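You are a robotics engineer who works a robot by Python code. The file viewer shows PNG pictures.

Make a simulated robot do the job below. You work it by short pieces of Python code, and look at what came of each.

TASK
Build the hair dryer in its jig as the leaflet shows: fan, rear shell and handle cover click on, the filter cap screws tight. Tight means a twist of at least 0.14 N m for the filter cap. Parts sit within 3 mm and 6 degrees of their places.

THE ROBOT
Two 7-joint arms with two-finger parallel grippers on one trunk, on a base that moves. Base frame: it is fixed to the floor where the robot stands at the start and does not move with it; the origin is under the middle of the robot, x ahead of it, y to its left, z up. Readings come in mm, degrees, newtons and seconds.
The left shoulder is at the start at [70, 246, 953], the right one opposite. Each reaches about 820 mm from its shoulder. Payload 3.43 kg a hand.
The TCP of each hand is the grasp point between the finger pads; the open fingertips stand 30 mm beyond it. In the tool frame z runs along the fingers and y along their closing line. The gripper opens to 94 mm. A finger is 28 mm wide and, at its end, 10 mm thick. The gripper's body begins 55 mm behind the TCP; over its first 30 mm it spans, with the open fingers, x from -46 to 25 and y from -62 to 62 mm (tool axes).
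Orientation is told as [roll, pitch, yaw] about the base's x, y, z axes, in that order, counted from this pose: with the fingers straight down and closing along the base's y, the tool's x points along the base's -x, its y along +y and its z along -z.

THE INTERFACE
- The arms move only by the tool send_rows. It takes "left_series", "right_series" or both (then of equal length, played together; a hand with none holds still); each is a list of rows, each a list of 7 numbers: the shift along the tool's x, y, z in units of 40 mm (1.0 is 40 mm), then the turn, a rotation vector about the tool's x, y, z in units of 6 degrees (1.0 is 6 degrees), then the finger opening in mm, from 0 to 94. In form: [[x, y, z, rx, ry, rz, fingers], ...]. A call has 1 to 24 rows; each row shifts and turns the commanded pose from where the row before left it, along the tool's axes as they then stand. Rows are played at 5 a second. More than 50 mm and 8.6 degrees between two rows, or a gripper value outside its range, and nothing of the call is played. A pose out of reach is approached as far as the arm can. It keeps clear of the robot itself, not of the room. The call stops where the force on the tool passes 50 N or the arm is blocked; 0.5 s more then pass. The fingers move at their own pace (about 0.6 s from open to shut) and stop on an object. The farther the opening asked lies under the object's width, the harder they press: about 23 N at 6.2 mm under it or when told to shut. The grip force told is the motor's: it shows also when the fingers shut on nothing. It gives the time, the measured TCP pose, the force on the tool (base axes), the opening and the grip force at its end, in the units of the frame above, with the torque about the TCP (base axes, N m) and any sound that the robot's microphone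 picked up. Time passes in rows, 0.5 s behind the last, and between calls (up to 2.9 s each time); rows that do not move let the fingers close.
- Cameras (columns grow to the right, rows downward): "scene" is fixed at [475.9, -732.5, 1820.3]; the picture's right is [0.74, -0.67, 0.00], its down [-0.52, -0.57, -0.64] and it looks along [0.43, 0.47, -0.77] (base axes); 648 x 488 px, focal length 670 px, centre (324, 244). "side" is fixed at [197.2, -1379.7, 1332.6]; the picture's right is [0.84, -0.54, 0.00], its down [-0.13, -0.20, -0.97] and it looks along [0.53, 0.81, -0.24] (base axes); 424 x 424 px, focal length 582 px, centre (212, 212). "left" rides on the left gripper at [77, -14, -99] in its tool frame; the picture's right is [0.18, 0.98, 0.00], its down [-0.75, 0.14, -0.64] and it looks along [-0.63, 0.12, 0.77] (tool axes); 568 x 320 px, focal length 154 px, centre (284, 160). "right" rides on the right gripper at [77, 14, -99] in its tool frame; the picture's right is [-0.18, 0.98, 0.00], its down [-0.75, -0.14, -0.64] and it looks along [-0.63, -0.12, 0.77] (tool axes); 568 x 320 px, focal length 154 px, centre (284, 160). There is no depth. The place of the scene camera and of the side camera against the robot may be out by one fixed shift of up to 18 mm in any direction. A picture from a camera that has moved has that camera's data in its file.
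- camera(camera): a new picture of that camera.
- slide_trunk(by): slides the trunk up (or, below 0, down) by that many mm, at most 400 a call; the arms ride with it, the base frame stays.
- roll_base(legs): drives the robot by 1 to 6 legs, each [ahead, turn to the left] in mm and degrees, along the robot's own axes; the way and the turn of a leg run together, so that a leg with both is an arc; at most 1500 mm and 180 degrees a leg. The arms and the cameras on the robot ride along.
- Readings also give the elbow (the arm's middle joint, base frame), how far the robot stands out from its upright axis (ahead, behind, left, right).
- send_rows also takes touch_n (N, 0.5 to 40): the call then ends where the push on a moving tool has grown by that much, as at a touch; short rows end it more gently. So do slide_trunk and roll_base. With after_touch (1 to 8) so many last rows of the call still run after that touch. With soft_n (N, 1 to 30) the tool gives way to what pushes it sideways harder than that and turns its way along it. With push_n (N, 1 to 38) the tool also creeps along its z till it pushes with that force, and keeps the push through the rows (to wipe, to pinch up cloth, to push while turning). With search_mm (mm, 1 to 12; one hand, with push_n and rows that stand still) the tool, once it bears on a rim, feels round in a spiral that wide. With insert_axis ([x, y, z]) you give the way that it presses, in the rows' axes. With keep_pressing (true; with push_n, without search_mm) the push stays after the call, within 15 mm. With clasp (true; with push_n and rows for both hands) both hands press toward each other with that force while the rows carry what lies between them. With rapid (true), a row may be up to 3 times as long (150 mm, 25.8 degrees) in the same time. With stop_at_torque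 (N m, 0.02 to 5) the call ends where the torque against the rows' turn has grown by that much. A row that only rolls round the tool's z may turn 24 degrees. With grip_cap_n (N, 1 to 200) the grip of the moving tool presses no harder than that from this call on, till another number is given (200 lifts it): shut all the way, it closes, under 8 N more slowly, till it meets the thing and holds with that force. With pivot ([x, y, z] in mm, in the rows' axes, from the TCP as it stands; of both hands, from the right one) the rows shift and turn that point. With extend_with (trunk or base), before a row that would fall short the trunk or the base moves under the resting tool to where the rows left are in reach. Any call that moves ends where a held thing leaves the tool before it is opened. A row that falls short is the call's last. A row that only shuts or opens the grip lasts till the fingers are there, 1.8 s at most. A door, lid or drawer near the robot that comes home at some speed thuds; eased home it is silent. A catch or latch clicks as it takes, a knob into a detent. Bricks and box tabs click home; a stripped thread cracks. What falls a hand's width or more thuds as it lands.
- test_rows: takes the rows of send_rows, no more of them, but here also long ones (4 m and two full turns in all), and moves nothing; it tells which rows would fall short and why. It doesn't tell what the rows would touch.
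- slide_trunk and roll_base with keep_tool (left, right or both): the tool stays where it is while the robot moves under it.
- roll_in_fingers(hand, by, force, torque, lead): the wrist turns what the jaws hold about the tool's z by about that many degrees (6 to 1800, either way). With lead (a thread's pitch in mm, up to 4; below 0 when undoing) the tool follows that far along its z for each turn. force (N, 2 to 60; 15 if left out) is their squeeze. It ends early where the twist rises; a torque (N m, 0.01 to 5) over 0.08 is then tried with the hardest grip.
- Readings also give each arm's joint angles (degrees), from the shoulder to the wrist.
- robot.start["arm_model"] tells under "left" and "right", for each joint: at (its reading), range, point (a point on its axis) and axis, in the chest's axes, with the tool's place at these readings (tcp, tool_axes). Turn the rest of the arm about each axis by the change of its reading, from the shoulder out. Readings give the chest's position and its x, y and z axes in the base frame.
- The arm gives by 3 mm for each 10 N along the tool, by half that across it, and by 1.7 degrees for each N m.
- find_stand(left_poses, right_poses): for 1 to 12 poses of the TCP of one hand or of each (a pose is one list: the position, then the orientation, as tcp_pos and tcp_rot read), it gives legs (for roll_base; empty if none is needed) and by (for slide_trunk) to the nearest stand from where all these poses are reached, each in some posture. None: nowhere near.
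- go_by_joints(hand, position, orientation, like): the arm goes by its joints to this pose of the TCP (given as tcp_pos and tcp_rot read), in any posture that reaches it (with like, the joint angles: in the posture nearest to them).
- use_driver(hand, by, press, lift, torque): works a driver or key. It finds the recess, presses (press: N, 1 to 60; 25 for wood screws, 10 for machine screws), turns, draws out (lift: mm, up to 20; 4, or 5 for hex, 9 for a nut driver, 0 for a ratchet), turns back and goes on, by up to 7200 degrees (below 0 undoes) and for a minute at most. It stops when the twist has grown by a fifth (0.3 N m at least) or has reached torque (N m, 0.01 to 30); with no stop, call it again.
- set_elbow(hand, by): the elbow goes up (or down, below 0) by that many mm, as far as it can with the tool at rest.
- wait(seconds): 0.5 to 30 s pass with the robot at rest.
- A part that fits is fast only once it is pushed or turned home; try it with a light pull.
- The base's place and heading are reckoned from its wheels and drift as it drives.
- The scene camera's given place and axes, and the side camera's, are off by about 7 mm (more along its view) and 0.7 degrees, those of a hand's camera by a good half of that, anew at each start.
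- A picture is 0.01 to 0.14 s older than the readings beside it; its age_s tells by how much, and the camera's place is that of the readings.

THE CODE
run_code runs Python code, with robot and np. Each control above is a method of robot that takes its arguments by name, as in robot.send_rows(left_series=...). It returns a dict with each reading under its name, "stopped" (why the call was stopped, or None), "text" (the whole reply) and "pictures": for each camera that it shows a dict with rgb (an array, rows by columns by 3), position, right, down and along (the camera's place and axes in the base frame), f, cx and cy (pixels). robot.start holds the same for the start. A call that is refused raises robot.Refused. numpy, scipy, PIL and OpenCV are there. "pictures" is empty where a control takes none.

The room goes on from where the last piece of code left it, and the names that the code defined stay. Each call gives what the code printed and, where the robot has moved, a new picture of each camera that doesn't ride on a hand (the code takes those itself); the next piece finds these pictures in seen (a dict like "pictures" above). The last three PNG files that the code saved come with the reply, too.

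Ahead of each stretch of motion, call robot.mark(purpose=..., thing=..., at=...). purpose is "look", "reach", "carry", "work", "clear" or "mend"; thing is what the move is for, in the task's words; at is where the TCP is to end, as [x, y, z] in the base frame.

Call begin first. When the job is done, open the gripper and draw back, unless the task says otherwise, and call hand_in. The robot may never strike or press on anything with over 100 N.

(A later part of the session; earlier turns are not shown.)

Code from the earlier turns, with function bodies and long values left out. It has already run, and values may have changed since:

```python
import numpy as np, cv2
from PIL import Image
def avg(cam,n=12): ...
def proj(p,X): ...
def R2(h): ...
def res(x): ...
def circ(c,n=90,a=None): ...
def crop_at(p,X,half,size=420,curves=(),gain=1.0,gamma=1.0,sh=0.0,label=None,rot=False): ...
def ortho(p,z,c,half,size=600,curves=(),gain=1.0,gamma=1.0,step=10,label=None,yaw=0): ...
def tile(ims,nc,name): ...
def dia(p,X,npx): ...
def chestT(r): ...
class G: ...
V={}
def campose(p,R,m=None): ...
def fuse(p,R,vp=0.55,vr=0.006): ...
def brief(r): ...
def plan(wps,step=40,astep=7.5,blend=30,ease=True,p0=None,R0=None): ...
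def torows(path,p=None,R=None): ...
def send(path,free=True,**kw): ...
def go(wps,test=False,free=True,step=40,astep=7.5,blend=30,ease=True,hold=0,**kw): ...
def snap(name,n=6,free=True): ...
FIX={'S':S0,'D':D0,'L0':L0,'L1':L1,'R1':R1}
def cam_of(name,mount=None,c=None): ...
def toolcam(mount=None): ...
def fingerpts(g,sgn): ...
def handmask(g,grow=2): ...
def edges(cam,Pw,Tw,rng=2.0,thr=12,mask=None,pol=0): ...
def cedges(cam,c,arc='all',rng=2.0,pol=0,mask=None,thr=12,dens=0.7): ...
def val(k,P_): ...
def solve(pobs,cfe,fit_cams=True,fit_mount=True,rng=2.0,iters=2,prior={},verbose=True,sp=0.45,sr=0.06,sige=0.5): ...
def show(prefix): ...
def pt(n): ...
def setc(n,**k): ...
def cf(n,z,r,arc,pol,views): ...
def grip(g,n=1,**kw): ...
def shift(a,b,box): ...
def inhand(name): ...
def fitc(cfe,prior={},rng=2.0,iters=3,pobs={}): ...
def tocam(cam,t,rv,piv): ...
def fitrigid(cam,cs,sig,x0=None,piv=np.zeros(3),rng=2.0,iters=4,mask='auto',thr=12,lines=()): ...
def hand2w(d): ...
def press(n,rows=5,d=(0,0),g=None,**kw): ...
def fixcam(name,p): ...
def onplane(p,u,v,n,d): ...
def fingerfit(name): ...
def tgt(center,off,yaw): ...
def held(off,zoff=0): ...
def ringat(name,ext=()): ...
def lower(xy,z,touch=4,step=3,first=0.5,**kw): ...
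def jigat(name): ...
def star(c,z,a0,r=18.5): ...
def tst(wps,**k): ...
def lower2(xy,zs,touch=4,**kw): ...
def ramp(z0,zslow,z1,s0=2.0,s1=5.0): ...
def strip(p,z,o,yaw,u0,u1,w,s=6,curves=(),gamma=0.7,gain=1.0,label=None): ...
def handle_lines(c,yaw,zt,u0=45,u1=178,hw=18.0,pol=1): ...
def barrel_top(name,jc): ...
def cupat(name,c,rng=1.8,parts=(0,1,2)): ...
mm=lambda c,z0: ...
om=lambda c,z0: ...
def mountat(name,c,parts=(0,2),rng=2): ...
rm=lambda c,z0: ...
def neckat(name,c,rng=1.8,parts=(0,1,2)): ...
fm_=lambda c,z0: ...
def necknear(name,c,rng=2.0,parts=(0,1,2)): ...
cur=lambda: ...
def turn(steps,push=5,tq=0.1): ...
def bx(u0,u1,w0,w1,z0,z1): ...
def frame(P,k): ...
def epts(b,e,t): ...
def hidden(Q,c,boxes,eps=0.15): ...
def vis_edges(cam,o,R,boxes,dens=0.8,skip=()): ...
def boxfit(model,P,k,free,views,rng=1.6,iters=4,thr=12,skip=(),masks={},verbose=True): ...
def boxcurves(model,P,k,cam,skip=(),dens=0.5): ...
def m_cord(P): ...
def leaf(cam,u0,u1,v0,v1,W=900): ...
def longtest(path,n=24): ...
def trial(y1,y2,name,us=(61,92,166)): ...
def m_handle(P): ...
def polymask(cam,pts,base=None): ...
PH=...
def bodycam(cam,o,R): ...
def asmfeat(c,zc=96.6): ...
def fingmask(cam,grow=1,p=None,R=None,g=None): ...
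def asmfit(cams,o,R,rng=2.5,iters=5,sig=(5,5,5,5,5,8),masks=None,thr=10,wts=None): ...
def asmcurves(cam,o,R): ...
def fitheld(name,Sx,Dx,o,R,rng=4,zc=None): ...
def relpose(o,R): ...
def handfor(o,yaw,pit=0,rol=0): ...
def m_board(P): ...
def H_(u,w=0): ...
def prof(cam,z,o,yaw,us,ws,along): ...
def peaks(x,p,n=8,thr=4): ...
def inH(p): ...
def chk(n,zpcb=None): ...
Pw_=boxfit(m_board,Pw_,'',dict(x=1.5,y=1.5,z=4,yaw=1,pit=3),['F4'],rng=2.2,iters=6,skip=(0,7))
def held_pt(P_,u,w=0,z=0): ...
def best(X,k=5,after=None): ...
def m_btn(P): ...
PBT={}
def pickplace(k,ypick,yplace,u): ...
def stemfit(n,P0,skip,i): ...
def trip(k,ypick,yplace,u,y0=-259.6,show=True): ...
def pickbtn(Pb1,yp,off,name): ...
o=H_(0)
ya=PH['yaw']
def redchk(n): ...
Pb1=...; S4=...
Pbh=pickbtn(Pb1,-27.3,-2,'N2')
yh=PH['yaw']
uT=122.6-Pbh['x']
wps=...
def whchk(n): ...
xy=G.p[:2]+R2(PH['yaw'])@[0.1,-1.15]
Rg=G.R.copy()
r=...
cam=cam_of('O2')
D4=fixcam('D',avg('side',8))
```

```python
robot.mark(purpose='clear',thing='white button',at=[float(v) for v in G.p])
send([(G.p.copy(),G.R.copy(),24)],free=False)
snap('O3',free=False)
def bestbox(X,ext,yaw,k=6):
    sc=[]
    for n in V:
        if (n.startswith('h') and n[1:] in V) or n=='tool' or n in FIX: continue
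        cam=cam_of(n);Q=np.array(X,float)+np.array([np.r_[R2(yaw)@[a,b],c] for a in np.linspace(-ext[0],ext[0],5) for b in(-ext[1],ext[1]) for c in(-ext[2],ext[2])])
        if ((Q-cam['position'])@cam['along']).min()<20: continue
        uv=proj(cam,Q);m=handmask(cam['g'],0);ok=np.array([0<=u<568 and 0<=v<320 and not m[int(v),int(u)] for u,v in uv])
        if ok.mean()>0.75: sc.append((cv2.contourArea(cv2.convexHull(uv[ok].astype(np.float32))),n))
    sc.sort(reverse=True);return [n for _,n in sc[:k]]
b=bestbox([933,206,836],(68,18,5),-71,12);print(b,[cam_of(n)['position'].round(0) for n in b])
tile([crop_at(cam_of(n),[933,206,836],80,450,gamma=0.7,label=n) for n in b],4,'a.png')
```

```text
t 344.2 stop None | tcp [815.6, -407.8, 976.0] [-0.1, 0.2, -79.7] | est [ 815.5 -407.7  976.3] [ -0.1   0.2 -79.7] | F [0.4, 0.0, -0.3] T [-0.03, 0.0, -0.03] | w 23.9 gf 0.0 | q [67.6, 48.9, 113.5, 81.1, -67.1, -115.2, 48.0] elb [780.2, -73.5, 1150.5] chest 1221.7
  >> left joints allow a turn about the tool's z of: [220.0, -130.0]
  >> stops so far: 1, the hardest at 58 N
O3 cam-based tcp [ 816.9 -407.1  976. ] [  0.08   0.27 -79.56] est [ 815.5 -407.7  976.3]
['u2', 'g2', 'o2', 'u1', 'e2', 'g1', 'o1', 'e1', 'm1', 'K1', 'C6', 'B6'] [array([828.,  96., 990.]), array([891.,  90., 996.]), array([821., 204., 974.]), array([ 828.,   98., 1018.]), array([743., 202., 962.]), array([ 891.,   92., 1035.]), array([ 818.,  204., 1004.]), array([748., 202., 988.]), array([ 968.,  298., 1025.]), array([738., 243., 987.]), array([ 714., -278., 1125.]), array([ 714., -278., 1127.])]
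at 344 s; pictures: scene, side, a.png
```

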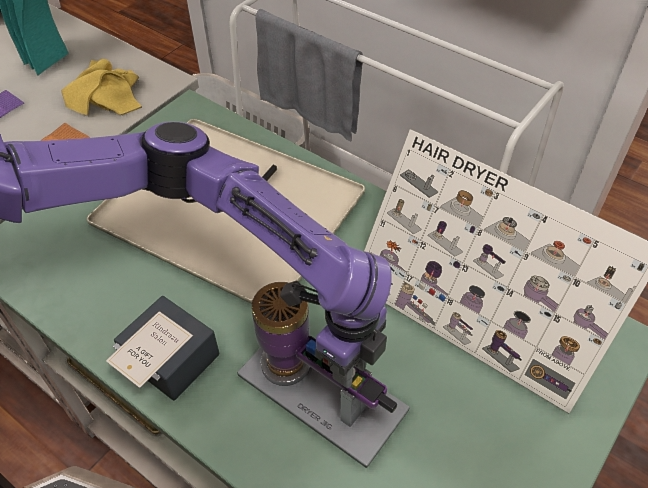

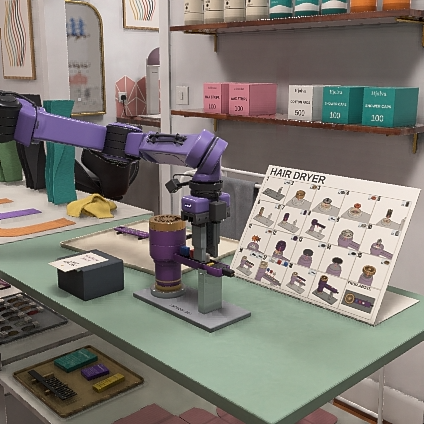

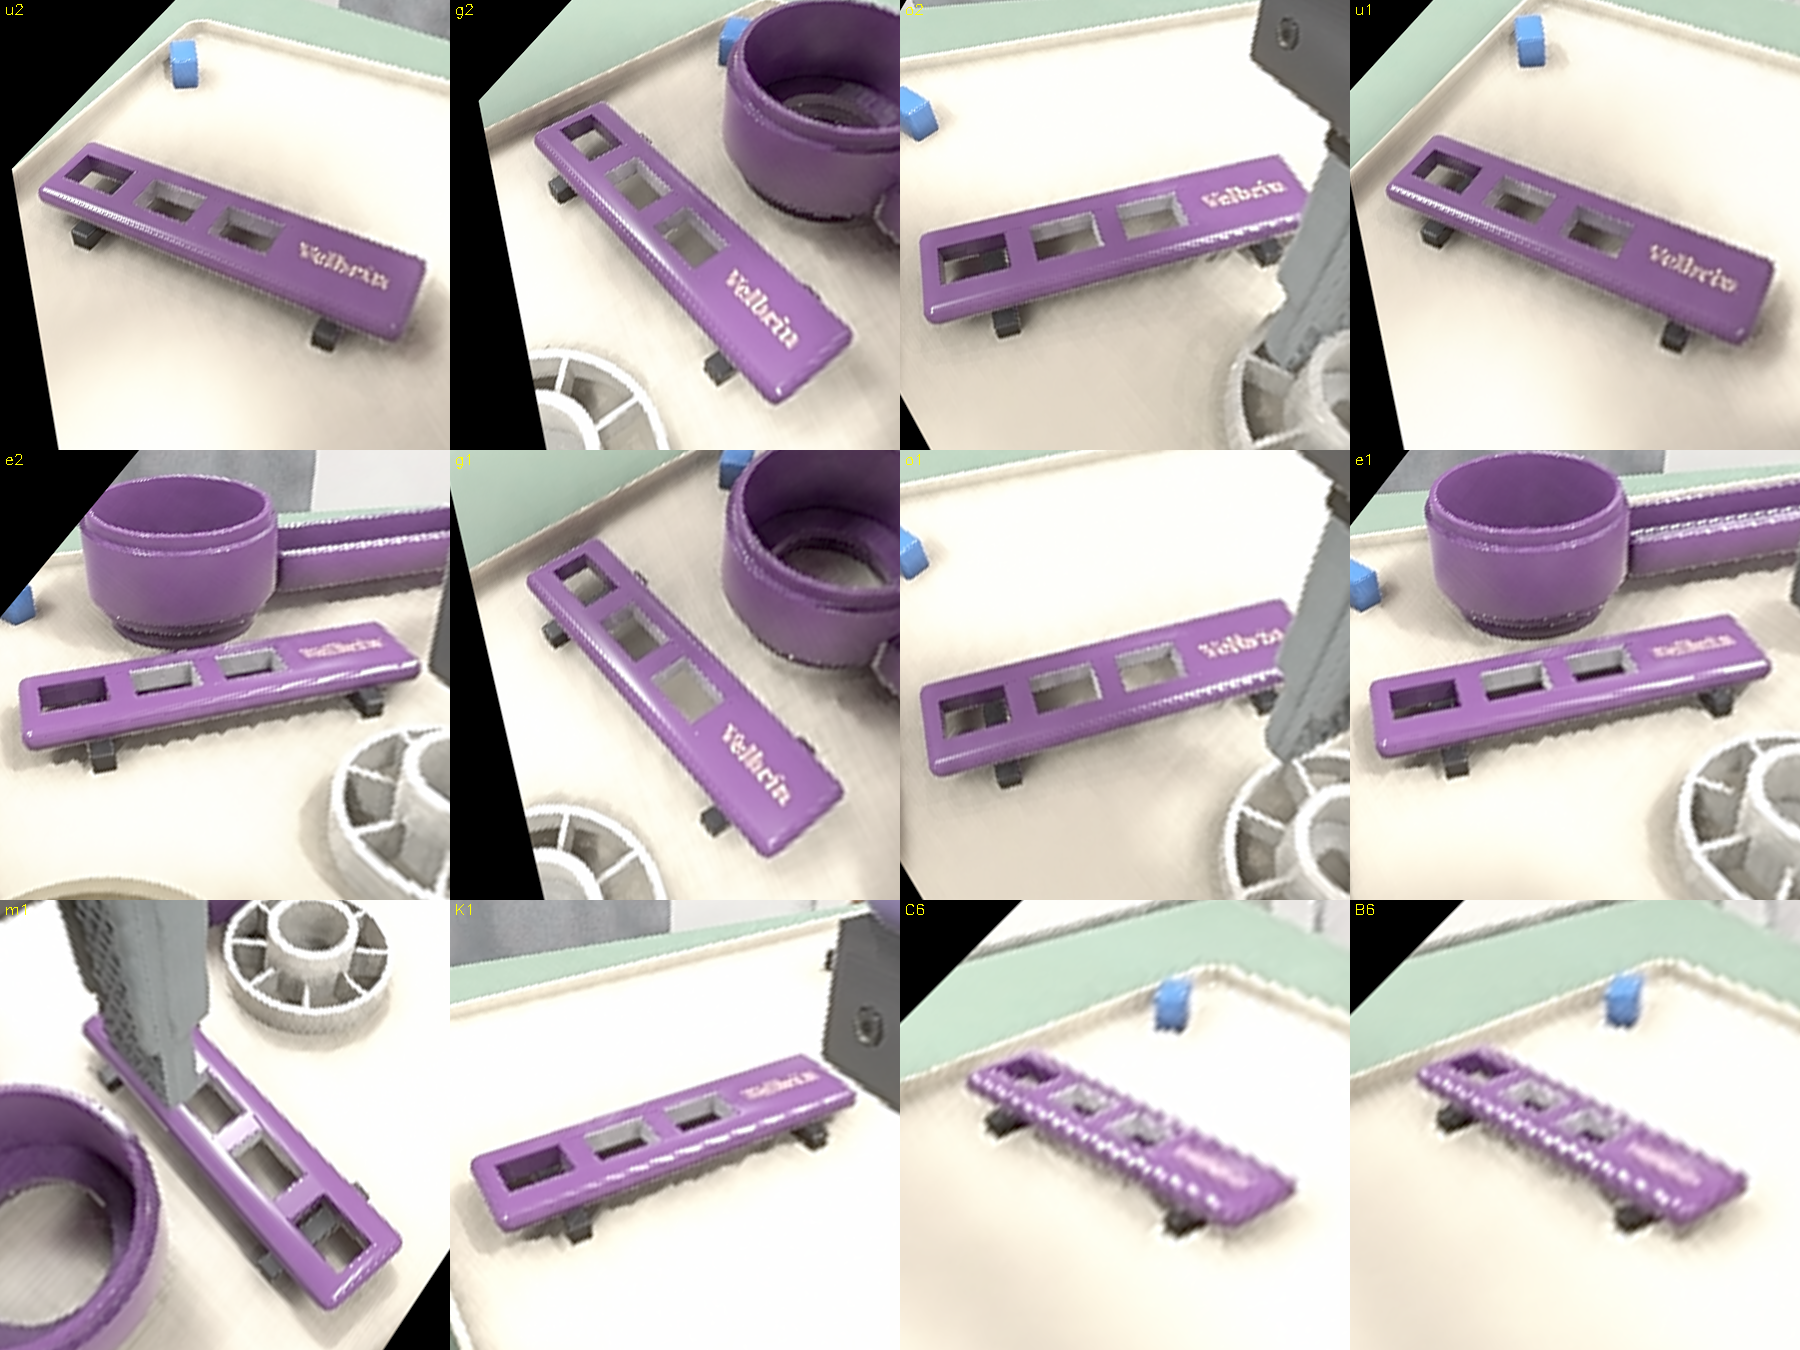

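```python
tile([strip(cam_of(n),838,[935,200],-71,-90,75,32,s=5.4,label=n,gamma=0.7) for n in ['u2','g2','o2','g1','o1','m1','e2','K1']],2,'a.png')
tile([crop_at(cam_of(n),X,35,600,gamma=0.55,label=n) for n,X in (('e2',[915,255,833]),('e2',[950,155,833]),('o2',[915,255,833]),('u2',[950,155,833]),('g2',[950,155,833]),('m1',[915,255,833]))],3,'b.png')
```

```text
at 344 s; pictures: a.png, b.png
```

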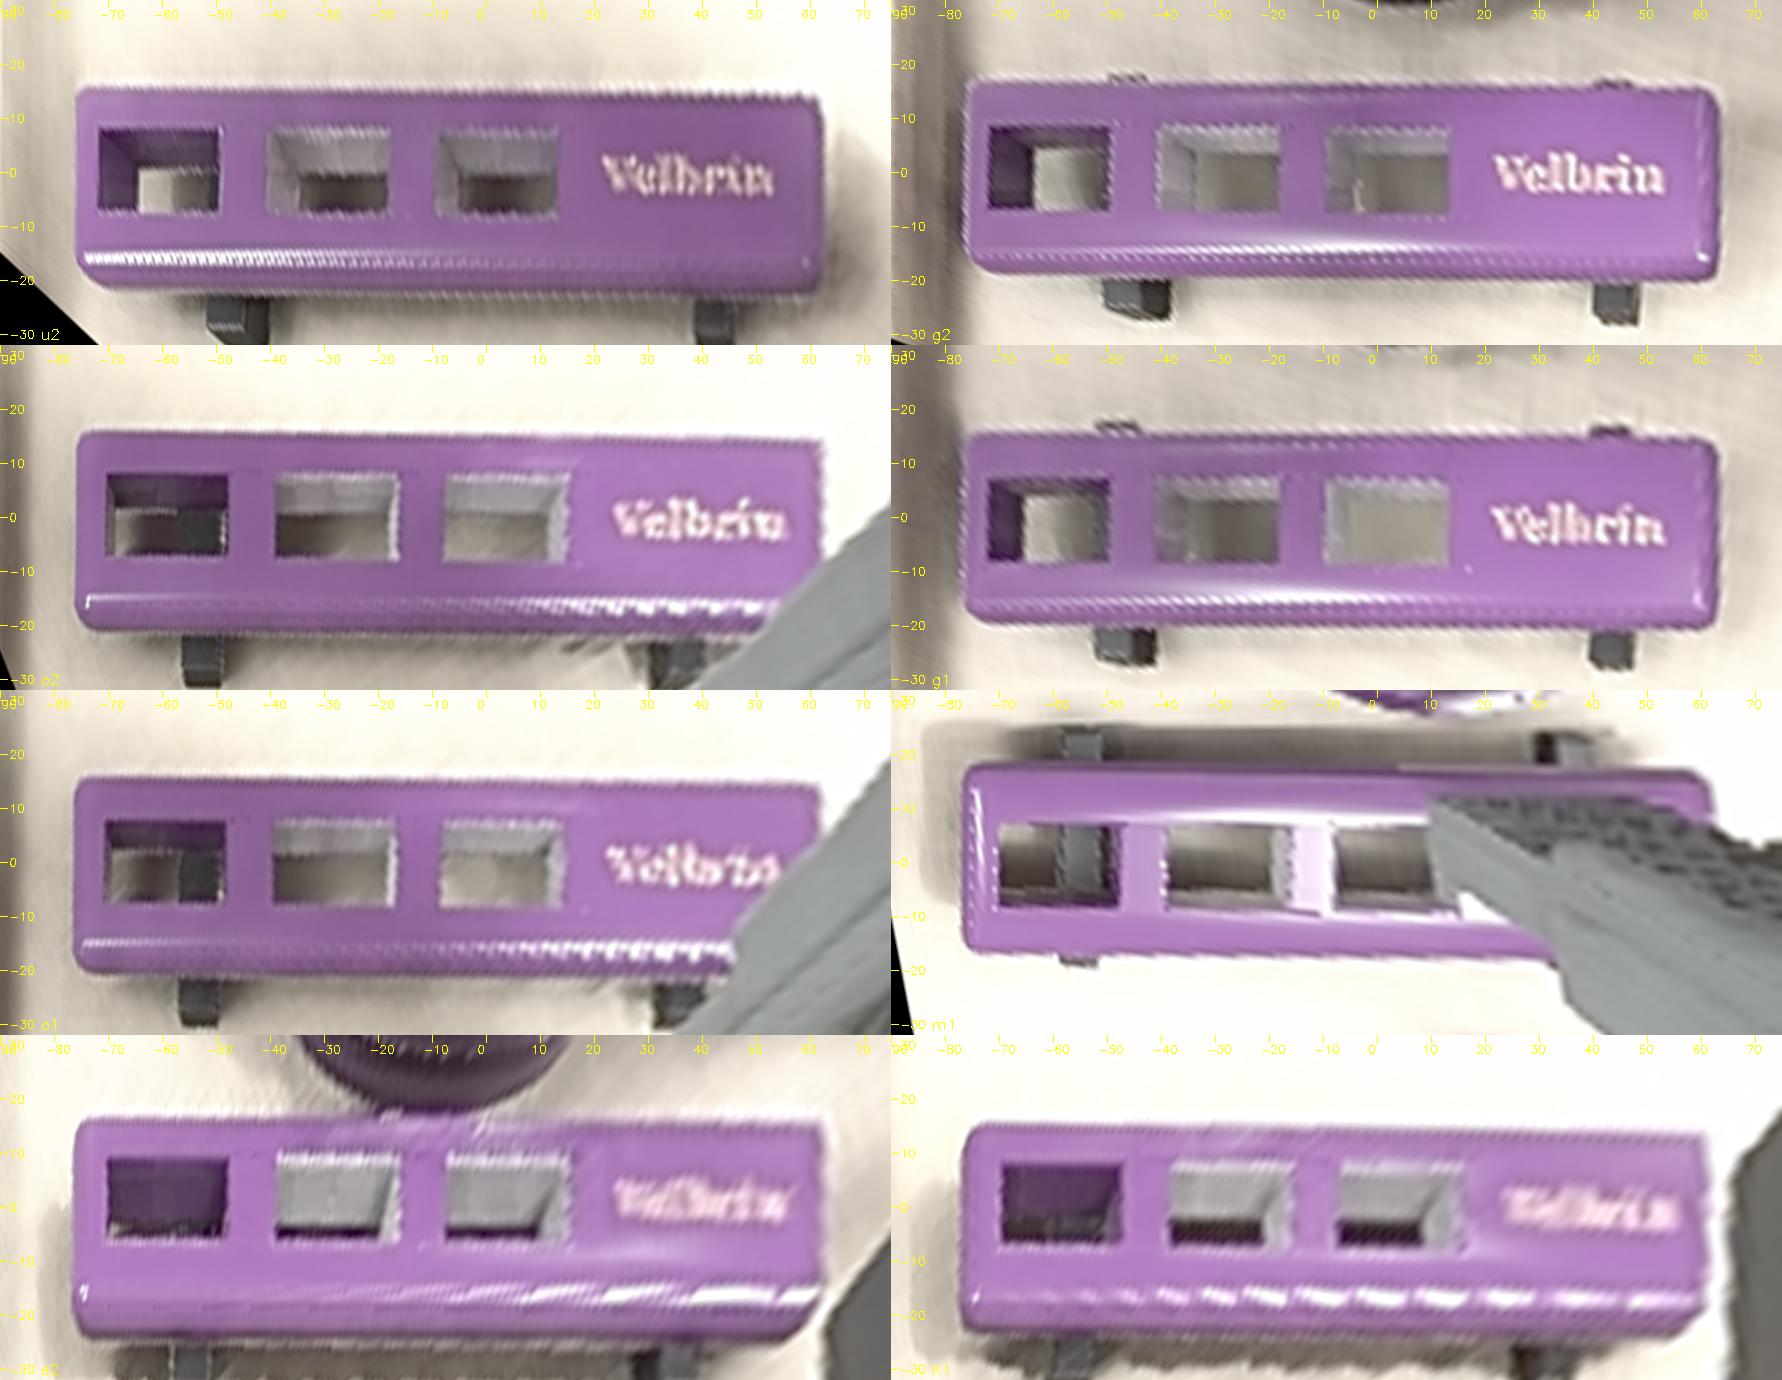

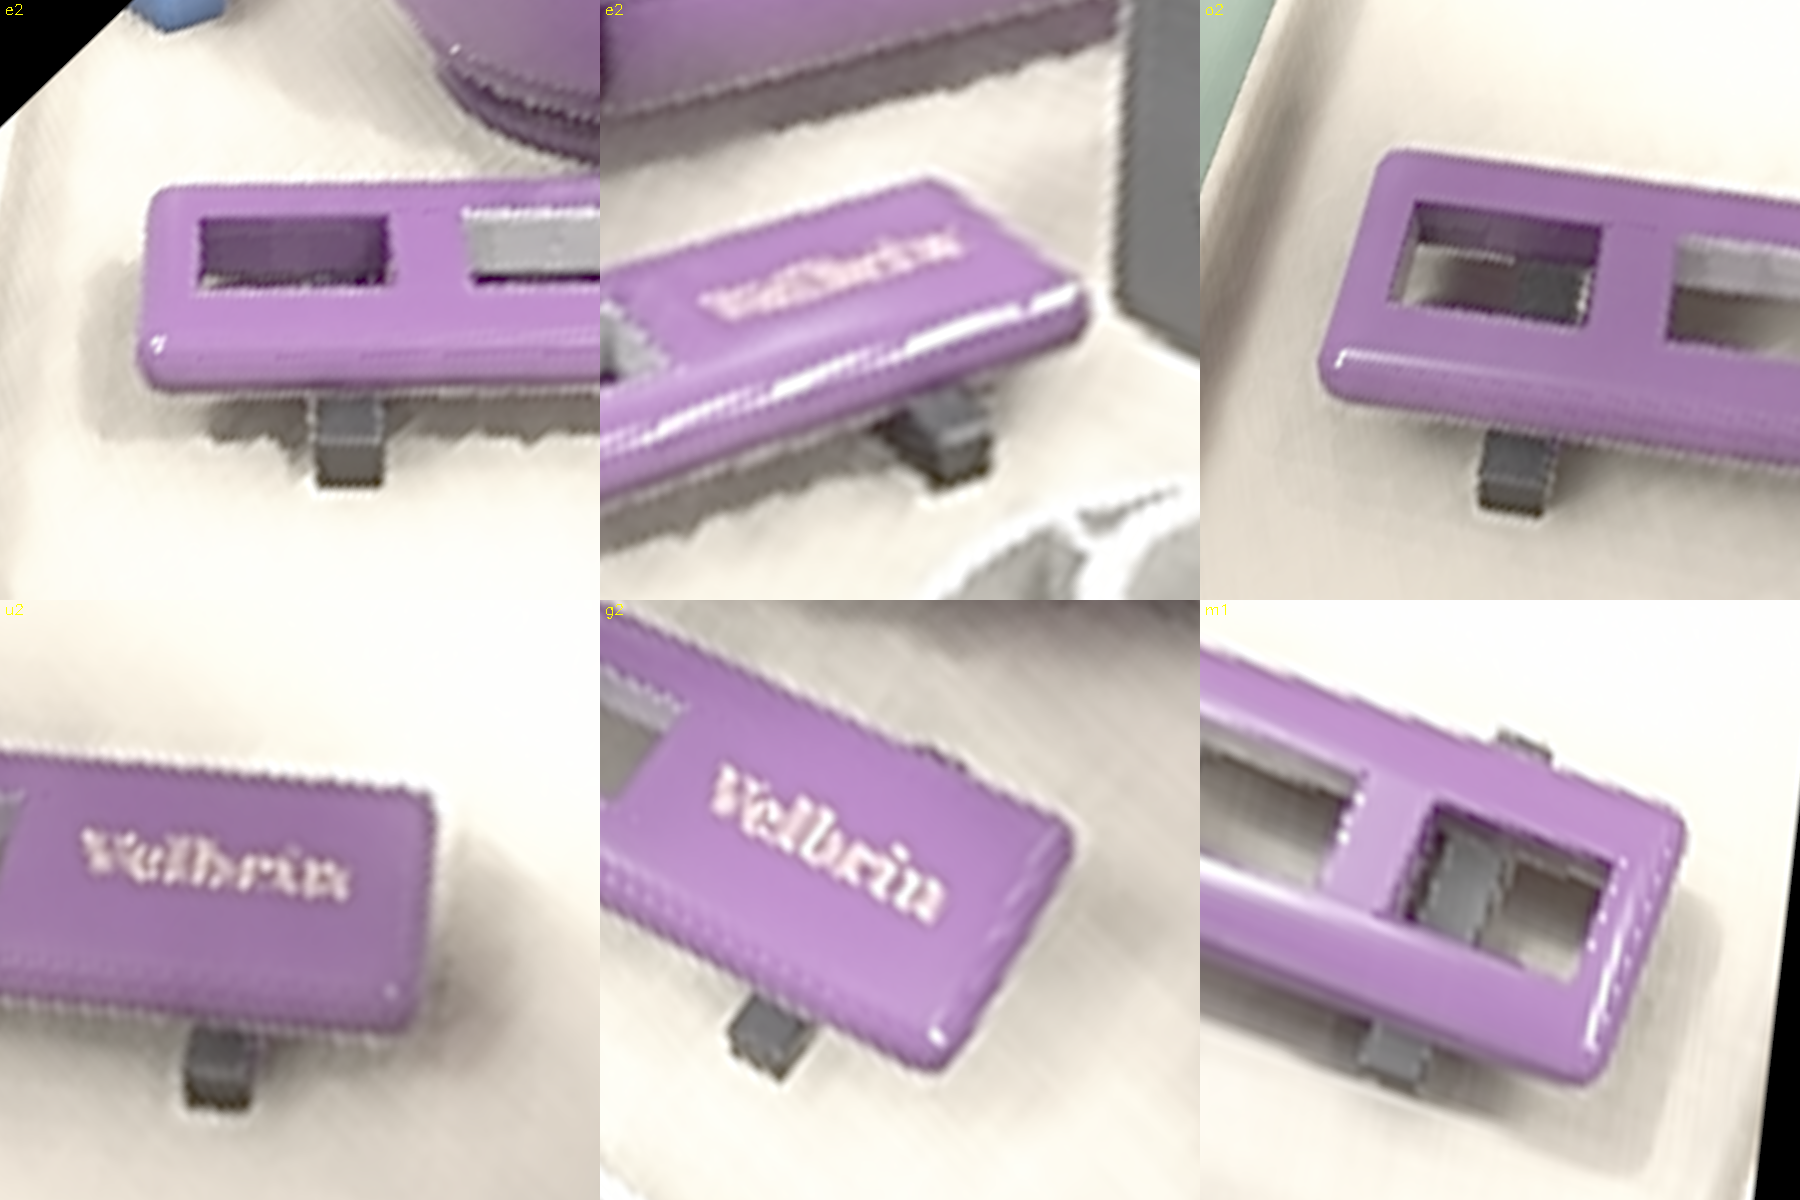

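```python
def linefit(linesf,P,free,views,rng=1.5,iters=4,thr=10,masks={},verbose=True):
    keys=list(free);x=np.array([P[q] for q in keys],float);x0=x.copy();sg=np.array([free[q] for q in keys],float)
    cams={i:(cam_of(v) if isinstance(v,str) else v) for i,v in enumerate(views)}
    def pts(Pp,il,t):
        o_,R=frame(Pp,'');A,B,out=linesf(Pp)[il];A,B=np.array(A,float),np.array(B,float);return (A+(B-A)*t[:,None])@R.T+o_,R@np.array(out,float),R@((B-A)/np.linalg.norm(B-A))
    for it in range(iters):
        Pp=dict(P);Pp.update(zip(keys,x));E=[]
        for v,cam in cams.items():
            mk=masks.get(v,handmask(cam['g'],1) if 'g' in cam else None)
            for il in range(len(linesf(Pp))):
                Q,_,_=pts(Pp,il,np.array([0,1.]));L=np.linalg.norm(np.diff(proj(cam,Q),axis=0))
                if L<4: continue
                m=int(np.clip((L-2.5)*0.8,1,60));t=(1.25+(np.arange(m)+0.5)/m*(L-2.5))/L;Q,out,tn=pts(Pp,il,t)
                i,ee,n=edges(cam,Q,(np.tile(out,(m,1)),np.tile(tn,(m,1))),rng if it<iters-2 else min(rng,1.0),thr,mk,0)
                if len(i): E.append((cam,il,t[i],ee,n))
        def f(x):
            Pp=dict(P);Pp.update(zip(keys,x));return np.r_[np.concatenate([((proj(cam,pts(Pp,il,t)[0])-ee)*n).sum(1) for cam,il,t,ee,n in E])/0.5,(x-x0)/sg]
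        for kk in range(3):
            r_=f(x);J=np.stack([(f(x+1e-4*np.eye(len(x))[i])-r_)/1e-4 for i in range(len(x))],1);w=np.ones(len(r_));w[:-len(x)]=1/(1+(r_[:-len(x)]/(2.5 if it==0 else 1))**2)
            H=J.T@(J*w[:,None]);x=x-np.linalg.solve(H,J.T@(w*r_))
    sd=np.sqrt(np.diag(np.linalg.inv(H)));Pp=dict(P);Pp.update(zip(keys,x))
    if verbose: print({q:(round(float(a),2),round(float(s),2)) for q,a,s in zip(keys,x,sd)},'n',len(r_)-len(x),'mad',round(float(np.median(abs(f(x)[:-len(x)])))*0.5,2))
    return Pp
def linecurves(linesf,P):
    o_,R=frame(P,'');return [np.vstack([np.linspace(A,B,max(3,int(np.linalg.norm(np.subtract(A,B))/2.5))) for A,B,_ in linesf(P)])@R.T+o_]
def l_win(P,idx=(-1,0,1)):
    Ls=[];a,b=P['wl']/2,P['ww']/2
    for i in idx:
        u=i*P['p'];Ls+=[((u-a,-b,0),(u-a,b,0),(-1,0,0)),((u+a,-b,0),(u+a,b,0),(1,0,0)),((u-a,b,0),(u+a,b,0),(0,1,0)),((u-a,-b,0),(u+a,-b,0),(0,-1,0))]
    return Ls
c0=np.array([935,200])+R2(-71)@[-28.6,-0.5]
PV=dict(x=c0[0],y=c0[1],z=839.5,yaw=-71.4,p=31.1,wl=22.3,ww=15,pit=0,rol=0)
vs=['u2','g2','o2','g1','o1','m1','e2','e1','u1']
PV=linefit(l_win,PV,dict(x=1,y=1,z=1.5,yaw=1,p=0.5,wl=1,ww=1),vs)
cam=cam_of('e2');oo=np.array([PV['x'],PV['y']]);ws2=np.arange(-30,25,0.1)
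for n in('e2','o2','g1','m1','u2'):
    cam=cam_of(n);print(n,(R2(-PV['yaw'])@(cam['position'][:2]-oo)).round(0),round(cam['position'][2]-PV['z']),peaks(ws2,prof(cam,PV['z'],oo,PV['yaw'],np.arange(12,19,0.5),ws2,'w'),n=5))
```

```text
{'x': (925.02, 0.03), 'y': (226.34, 0.03), 'z': (839.68, 0.04), 'yaw': (-71.3, 0.05), 'p': (31.02, 0.03), 'wl': (22.26, 0.05), 'ww': (15.23, 0.04)} n 1452 mad 0.22
e2 [ -35. -180.] 122 [(14.4, -51), (14.7, -60), (15.0, -65), (15.3, -64), (15.6, -57)]
o2 [ -12. -106.] 135 [(-21.5, -37), (-20.3, 20), (-15.1, -19), (13.4, -22), (15.0, 135)]
g1 [117. -75.] 195 [(-19.9, -107), (-15.2, 134), (-13.0, -65), (-12.7, -63), (15.7, 87)]
m1 [-54.  64.] 185 [(-15.9, -118), (-8.3, -79), (-7.0, 102), (10.8, -65), (11.1, -73)]
u2 [  92. -134.] 151 [(-23.4, 29), (-22.3, -30), (-17.9, 47), (14.2, 69), (14.5, 80)]
at 344 s; pictures: none, as the robot has not moved
```

```python
yv=PV['yaw'];gp=np.array([PV['x'],PV['y']])+R2(yv)@[31,0]
robot.mark(purpose='reach',thing='handle cover',at=[*map(float,gp),866])
wps=[([*G.p[:2],1003],None,24),([*H_(120,60),1012],[0,0,-78],30),([925,-150,1000],[0,0,-76],48),([935,110,945],[0,0,yv],48),([*gp,912],[0,0,yv],48),([*gp,886],None,48)]
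print(tst(wps+[([*gp,864],None,48)],blend=20,step=42))
r=go(wps,test=True,hold=2,blend=20,step=42)
if r:
    snap('P1');cam=cam_of('P1')
    Pv1=linefit(l_win,PV,dict(x=2,y=2,z=1.5,yaw=1),['P1'],rng=2)
    S4=fixcam('S',avg('scene',8));D4=fixcam('D',avg('side',8))
    for k,u in(('blue',60.5),('red',91.6),('white',122.8)):
        c=H_(u,-0.5);Pq=dict(PBT[k],x=c[0],y=c[1],z=936,yaw=PH['yaw'])
        Pq=boxfit(m_btn,Pq,'',dict(x=1.5,y=1.5,z=2,yaw=3),[S4,D4],rng=1.3,masks={0:None,1:None},verbose=False);print(k,inH([Pq['x'],Pq['y']]).round(1),round(Pq['z'],1),round(Pq['yaw'],1))
    tile([crop_at(cam,[PV['x'],PV['y'],838],70,600,gamma=0.8,curves=linecurves(l_win,Pv1)),crop_at(S4,[*H_(110),940],75,600,gamma=0.6),crop_at(D4,[*H_(110),940],60,600,gamma=0.6)],3,'a.png')
```

```text
every row is in reach
t 348.8 stop None | tcp [936.5, 196.1, 883.9] [0.0, -0.1, -71.5] | est [936.1 196.3 884.5] [ -0.    -0.05 -71.41] | F [0.4, -0.1, 0.6] T [-0.01, 0.03, -0.02] | w 47.9 gf 0.0 | q [67.1, 125.3, 71.0, 88.7, -55.8, -62.5, -38.6] elb [662.3, 247.1, 1266.8] chest 1218.3
  >> left joints allow a turn about the tool's z of: [140.0, -280.0]
  >> stops so far: 1, the hardest at 58 N
P1 cam-based tcp [935.7 196.4 884.3] [ -0.06  -0.06 -71.4 ] est [935.9 196.4 884.4]
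{'x': (923.89, 0.07), 'y': (226.89, 0.08), 'z': (840.65, 0.31), 'yaw': (-72.07, 0.13)} n 156 mad 0.25
blue [60.7 -0.7] 936.3 -79.1
red [92.2 -1. ] 936.7 -79.6
white [123.2  -0.8] 936.1 -79.6
at 349 s; pictures: scene, side, a.png
```

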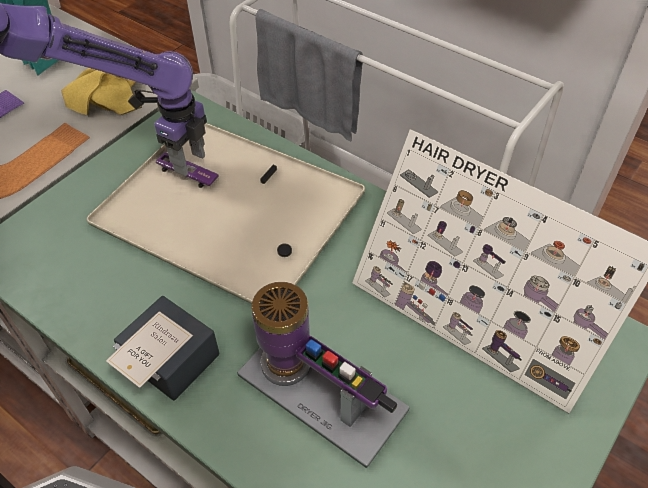

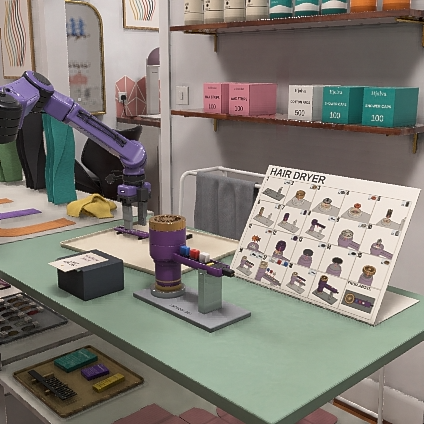

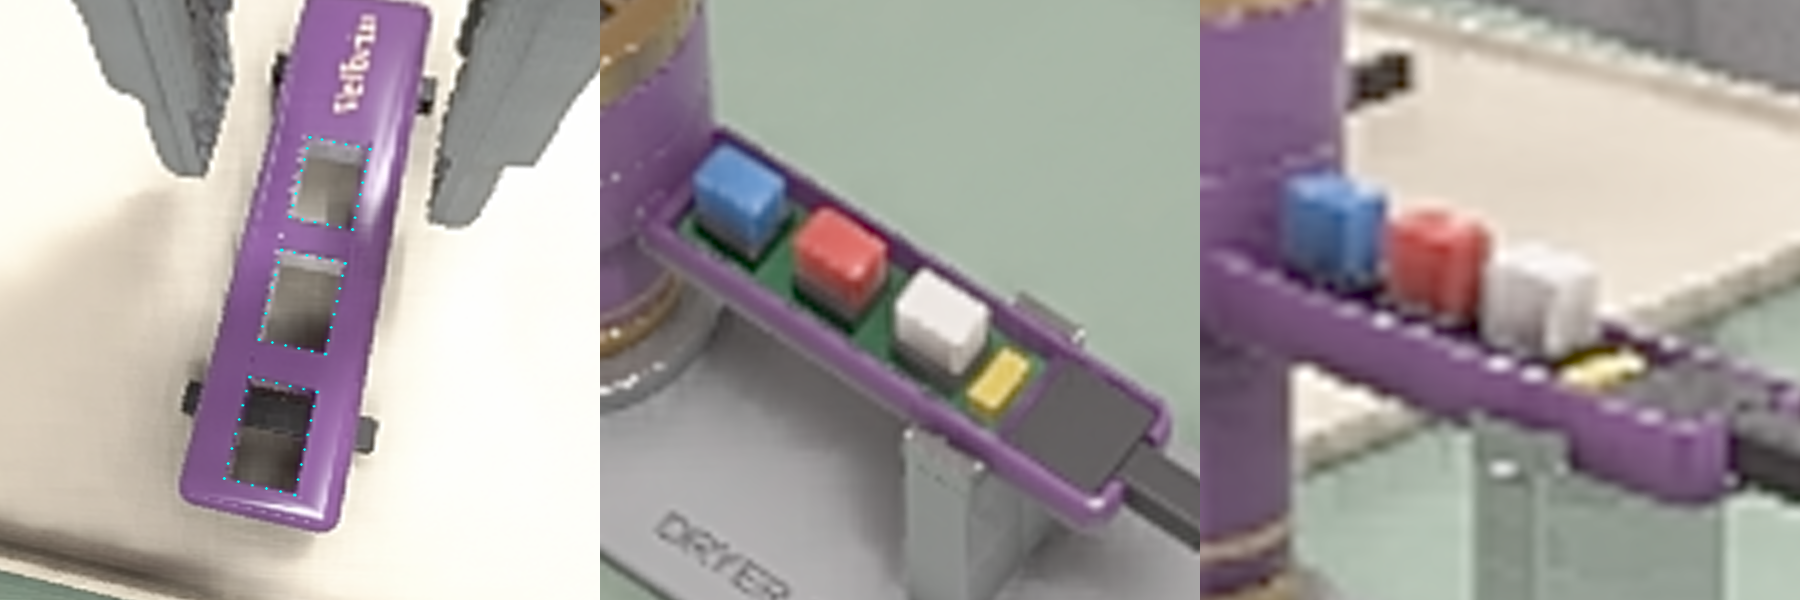

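```python
yv=-71.6;gp=np.array([Pv1['x'],Pv1['y']])+R2(Pv1['yaw'])@[31,0]
go([(np.r_[gp,866.3],[0,0,yv],46)],hold=1)
grip(0)
snap('P2',free=False);h=inhand('P2');cam=cam_of(h)
Pvh=dict(PV,x=-31,y=-0.2,z=-26.5,yaw=0)
Pvh=linefit(l_win,Pvh,dict(x=2,y=1,z=1.5,yaw=1),[h],rng=2)
tile([crop_at(cam,[-25,0,-27],60,800,gamma=0.8,curves=linecurves(l_win,Pvh))],1,'a.png')
```

```text
t 349.8 stop None | tcp [934.4, 196.9, 865.7] [0.0, -0.1, -71.4] | est [933.7 197.2 866.1] [  0.    -0.03 -71.54] | F [-0.8, -0.5, -0.2] T [-0.01, 0.0, -0.02] | w 46.1 gf 0.1 | q [68.2, 123.7, 67.7, 87.5, -56.5, -59.5, -39.7] elb [670.4, 241.9, 1259.7] chest 1218.3
  >> left joints allow a turn about the tool's z of: [140.0, -280.0]
  >> stops so far: 1, the hardest at 58 N
t 350.7 stop None | tcp [934.9, 197.2, 865.2] [-0.1, -0.1, -71.4] | est [934.  197.2 865.9] [ -0.03  -0.05 -71.5 ] | F [-0.3, 0.5, 0.8] T [0.0, -0.01, 0.04] | w 34.9 gf 22.8 | q [68.2, 123.6, 67.6, 87.3, -56.4, -59.5, -39.8] elb [670.4, 241.9, 1259.7] chest 1218.3
  >> left joints allow a turn about the tool's z of: [140.0, -280.0]
  >> stops so far: 1, the hardest at 58 N
P2 cam-based tcp [934.6 197.  864.9] [  0.02   0.05 -71.38] est [934.  197.2 865.9]
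{'x': (-31.21, 0.07), 'y': (-0.1, 0.06), 'z': (-25.56, 0.24), 'yaw': (-0.17, 0.11)} n 171 mad 0.16
at 351 s; pictures: scene, side, a.png
```

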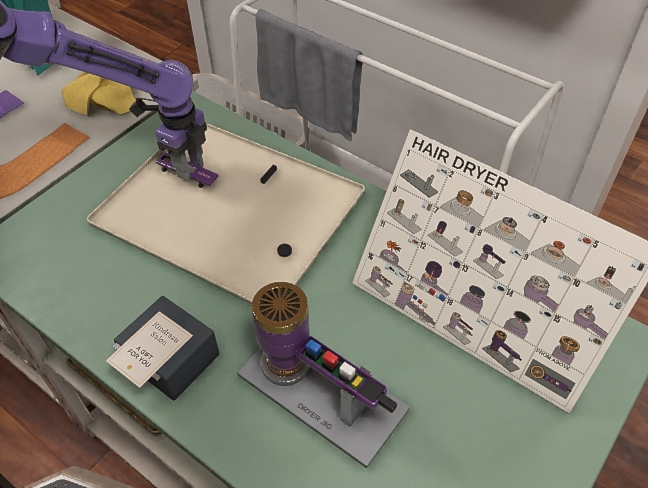

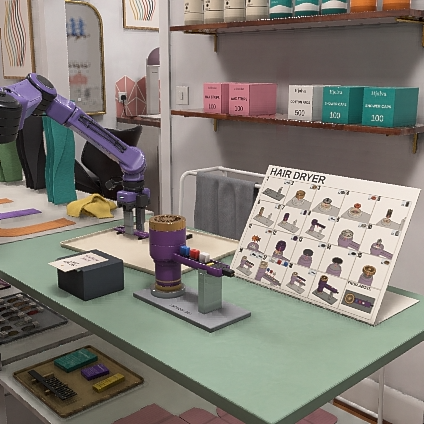

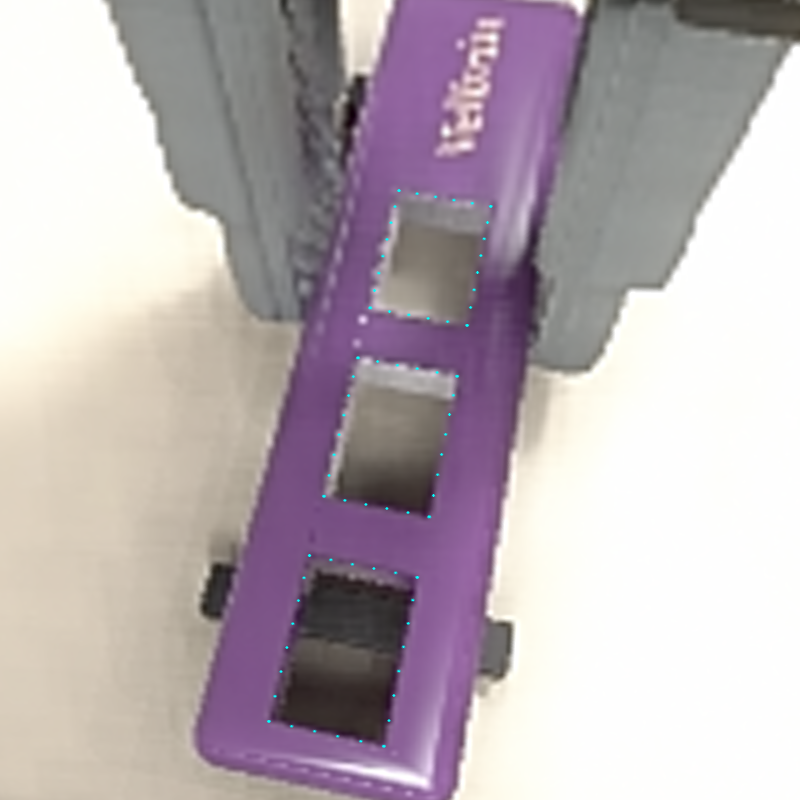

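```python
uT=92.2-Pvh['x'];yh=PH['yaw']-Pvh['yaw']
robot.mark(purpose='carry',thing='handle cover',at=[*map(float,H_(uT)),968.5])
wps=[([*G.p[:2],905],None,0),([940,80,955],[0,0,-73],0),([935,-200,1005],[0,0,-77],0),([*H_(uT+16,60),1008],[0,0,yh],0),([*H_(uT+7,-0.4),1005],[0,0,yh],0),([*H_(uT+0.7,-0.4),990],None,0)]
print(tst(wps+[([*H_(uT),962],None,0)],blend=22,step=38))
r=go(wps,test=True,hold=2,blend=22,step=38)
if r:
    snap('Q1');cam=cam_of('Q1')
    Pvh1=linefit(l_win,Pvh,dict(x=1,y=0.5,z=0.5,yaw=1,pit=1.5),[inhand('Q1')],rng=1.2)
    Image.fromarray(np.vstack([strip(cam,951.2,H_(0),PH['yaw'],30,160,24,s=11,gamma=0.55)])).save('a.png')
    S4=fixcam('S',avg('scene',8));D4=fixcam('D',avg('side',8))
    tile([crop_at(S4,[*H_(115),945],80,700,gamma=0.6),crop_at(D4,[*H_(115),945],65,700,gamma=0.6)],2,'b.png')
```

```text
every row is in reach
t 355.7 stop None | tcp [813.8, -404.0, 990.0] [-0.1, -0.2, -79.3] | est [ 814.6 -404.2  990. ] [ -0.03  -0.05 -79.39] | F [-0.3, -0.3, -0.2] T [0.03, 0.0, 0.0] | w 34.9 gf 22.7 | q [67.5, 50.1, 115.2, 83.4, -65.7, -117.4, 50.2] elb [787.3, -71.3, 1154.9] chest 1222.4
  >> left joints allow a turn about the tool's z of: [230.0, -130.0]
  >> stops so far: 1, the hardest at 58 N
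Q1 cam-based tcp [ 814.1 -402.7  990.8] [  0.04  -0.13 -79.21] est [ 814.4 -403.6  990.3]
{'x': (-31.35, 0.08), 'y': (-0.4, 0.06), 'z': (-25.17, 0.27), 'yaw': (-0.44, 0.12), 'pit': (1.68, 0.43)} n 167 mad 0.15
at 356 s; pictures: scene, side, a.png, b.png
```

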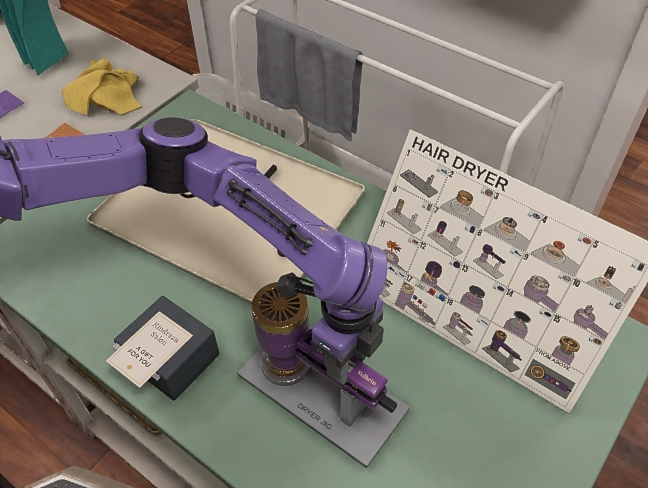

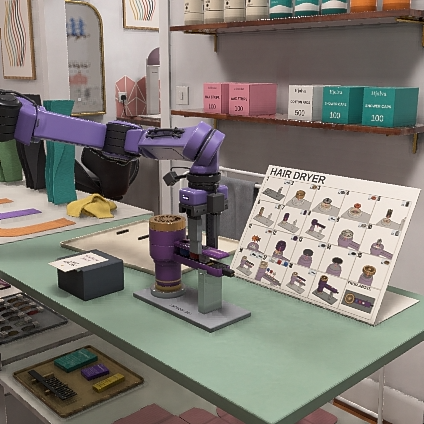

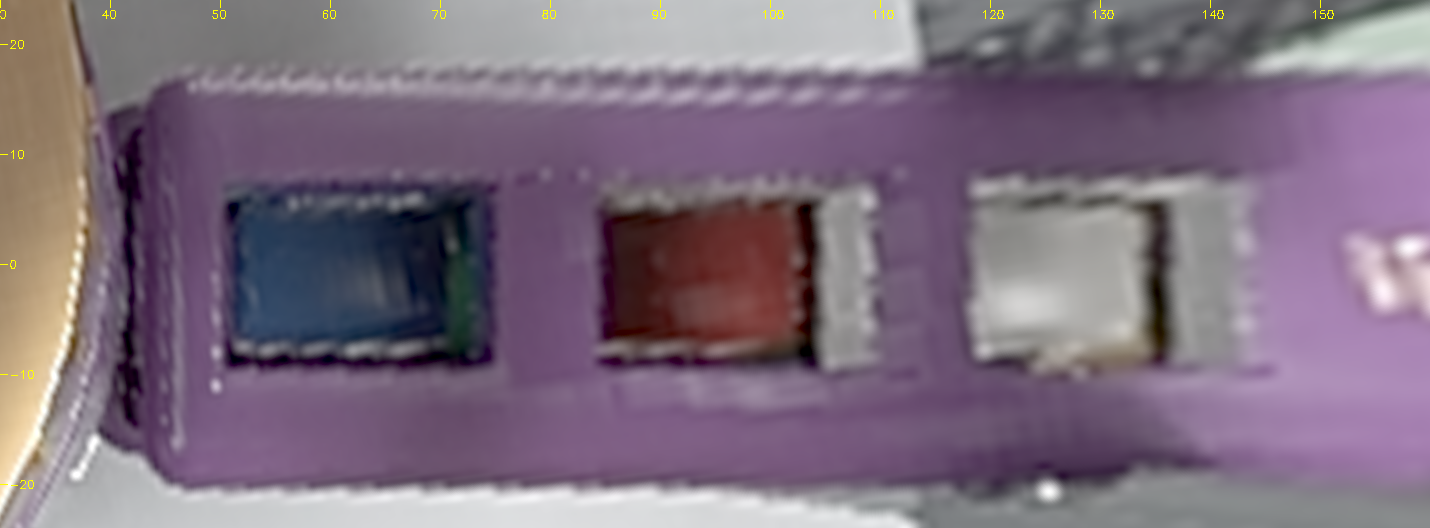

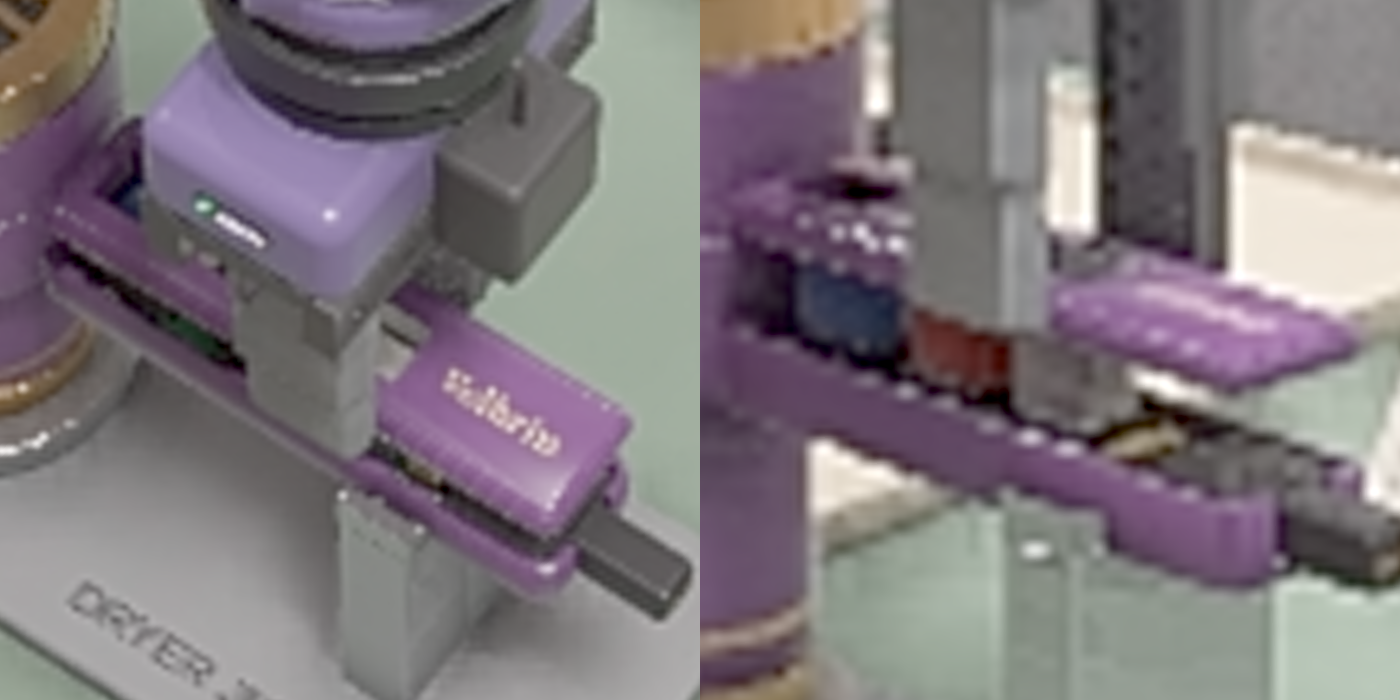

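```python
Pv_=linefit(l_win,Pvh,dict(x=1,y=0.5,z=0.5,yaw=1,pit=1.5),['hP2'],rng=1.2)
def covchk(n,P_):
    cam=cam_of(n);ws=np.arange(-14,12,0.1)
    for nm,u in(('blue',60.8),('red',92.5),('white',124)):
        print(nm,'w',peaks(ws,prof(cam,951,o,ya,np.arange(u-2,u+6,0.5),ws,'w'),n=6),end=' ')
        uu=np.arange(u-13,u+14,0.1);print('u',peaks(uu,prof(cam,951,o,ya,uu,np.arange(-5,3,0.5),'u'),n=5))
    uu=np.arange(36,50,0.1);print('head end',peaks(uu,prof(cam,936.8,o,ya,uu,np.arange(-9,9,0.5),'u'),n=6))
    print('windows',[inH(held_pt(P_,i*31.02)).round(2).tolist() for i in(-1,0,1)],'top z',held_pt(P_,0)[2].round(1))
covchk('Q1',Pvh1)
print('--- O3 reference (no cover)')
cam=cam_of('O3');ws=np.arange(-22,22,0.1)
for nm,u in(('blue',60.8),('red',92.5),('white',124)):
    print(nm,'w',peaks(ws,prof(cam,951,o,ya,np.arange(u-2,u+6,0.5),ws,'w'),n=7),end=' ')
    uu=np.arange(u-13,u+14,0.1);print('u',peaks(uu,prof(cam,951,o,ya,uu,np.arange(-5,3,0.5),'u'),n=5))
print('walls',peaks(ws,prof(cam,936.8,o,ya,np.arange(75,95,0.5),ws,'w'),n=6))
uu=np.arange(36,50,0.1);print('head end',peaks(uu,prof(cam,936.8,o,ya,uu,np.arange(-9,9,0.5),'u'),n=6))
Image.fromarray(np.vstack([strip(cam_of(n),951.2,H_(0),PH['yaw'],30,160,22,s=11,gamma=0.55) for n in('O3','Q1')])).save('a.png')
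```

```text
{'x': (-31.25, 0.08), 'y': (-0.1, 0.06), 'z': (-25.33, 0.27), 'yaw': (-0.07, 0.12), 'pit': (0.89, 0.46)} n 173 mad 0.14
blue w [(-9.6, -57), (-8.3, 77), (-7.2, -66), (5.2, 40), (6.2, -38), (7.6, 37)] u [(49.3, 39), (50.1, -58), (51.2, -23), (52.0, 19), (70.8, 15)]
red w [(-9.5, -61), (-8.2, 55), (-7.1, -44), (5.3, 25), (5.6, 26), (6.0, 27)] u [(84.4, -44), (84.6, -44), (103.0, -32), (104.8, 81), (106.2, -17)]
white w [(-8.1, 43), (-5.8, 36), (-5.6, 36), (5.0, -59), (6.3, 52), (7.6, -47)] u [(117.0, -10), (118.6, 55), (133.8, -73), (134.1, -77), (136.6, 63)]
head end [(37.0, -63), (37.8, 22), (41.1, -45), (42.2, 42), (46.0, 41), (46.9, -24)]
windows [[60.56, -2.32], [91.58, -2.43], [122.6, -2.53]] top z 965.1
--- O3 reference (no cover)
blue w [(-19.0, 39), (-18.1, -190), (-8.6, 60), (3.7, 37), (5.0, -70), (5.2, -72), (12.2, 56)] u [(50.5, 62), (51.6, 32), (52.4, 23), (70.3, 20), (71.1, -91)]
red w [(-20.5, -69), (-18.2, -94), (-8.8, 94), (-7.7, -50), (5.4, -77), (12.0, 82), (14.0, 133)] u [(80.3, -12), (81.8, -5), (83.3, 23), (101.9, 16), (103.1, -63)]
white w [(-13.8, 38), (-10.4, -46), (-9.2, 29), (-6.7, 20), (4.2, -22), (8.7, -30), (9.9, 27)] u [(113.8, 63), (115.1, -58), (132.7, 18), (134.1, -70), (135.6, 41)]
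walls [(-20.0, 37), (-18.7, -175), (-8.4, 33), (14.8, 77), (15.8, -40), (16.9, 74)]
head end [(36.2, -20), (39.2, -14), (41.1, -61), (42.0, 72), (44.9, 23), (45.7, -66)]
at 356 s; pictures: a.png
```

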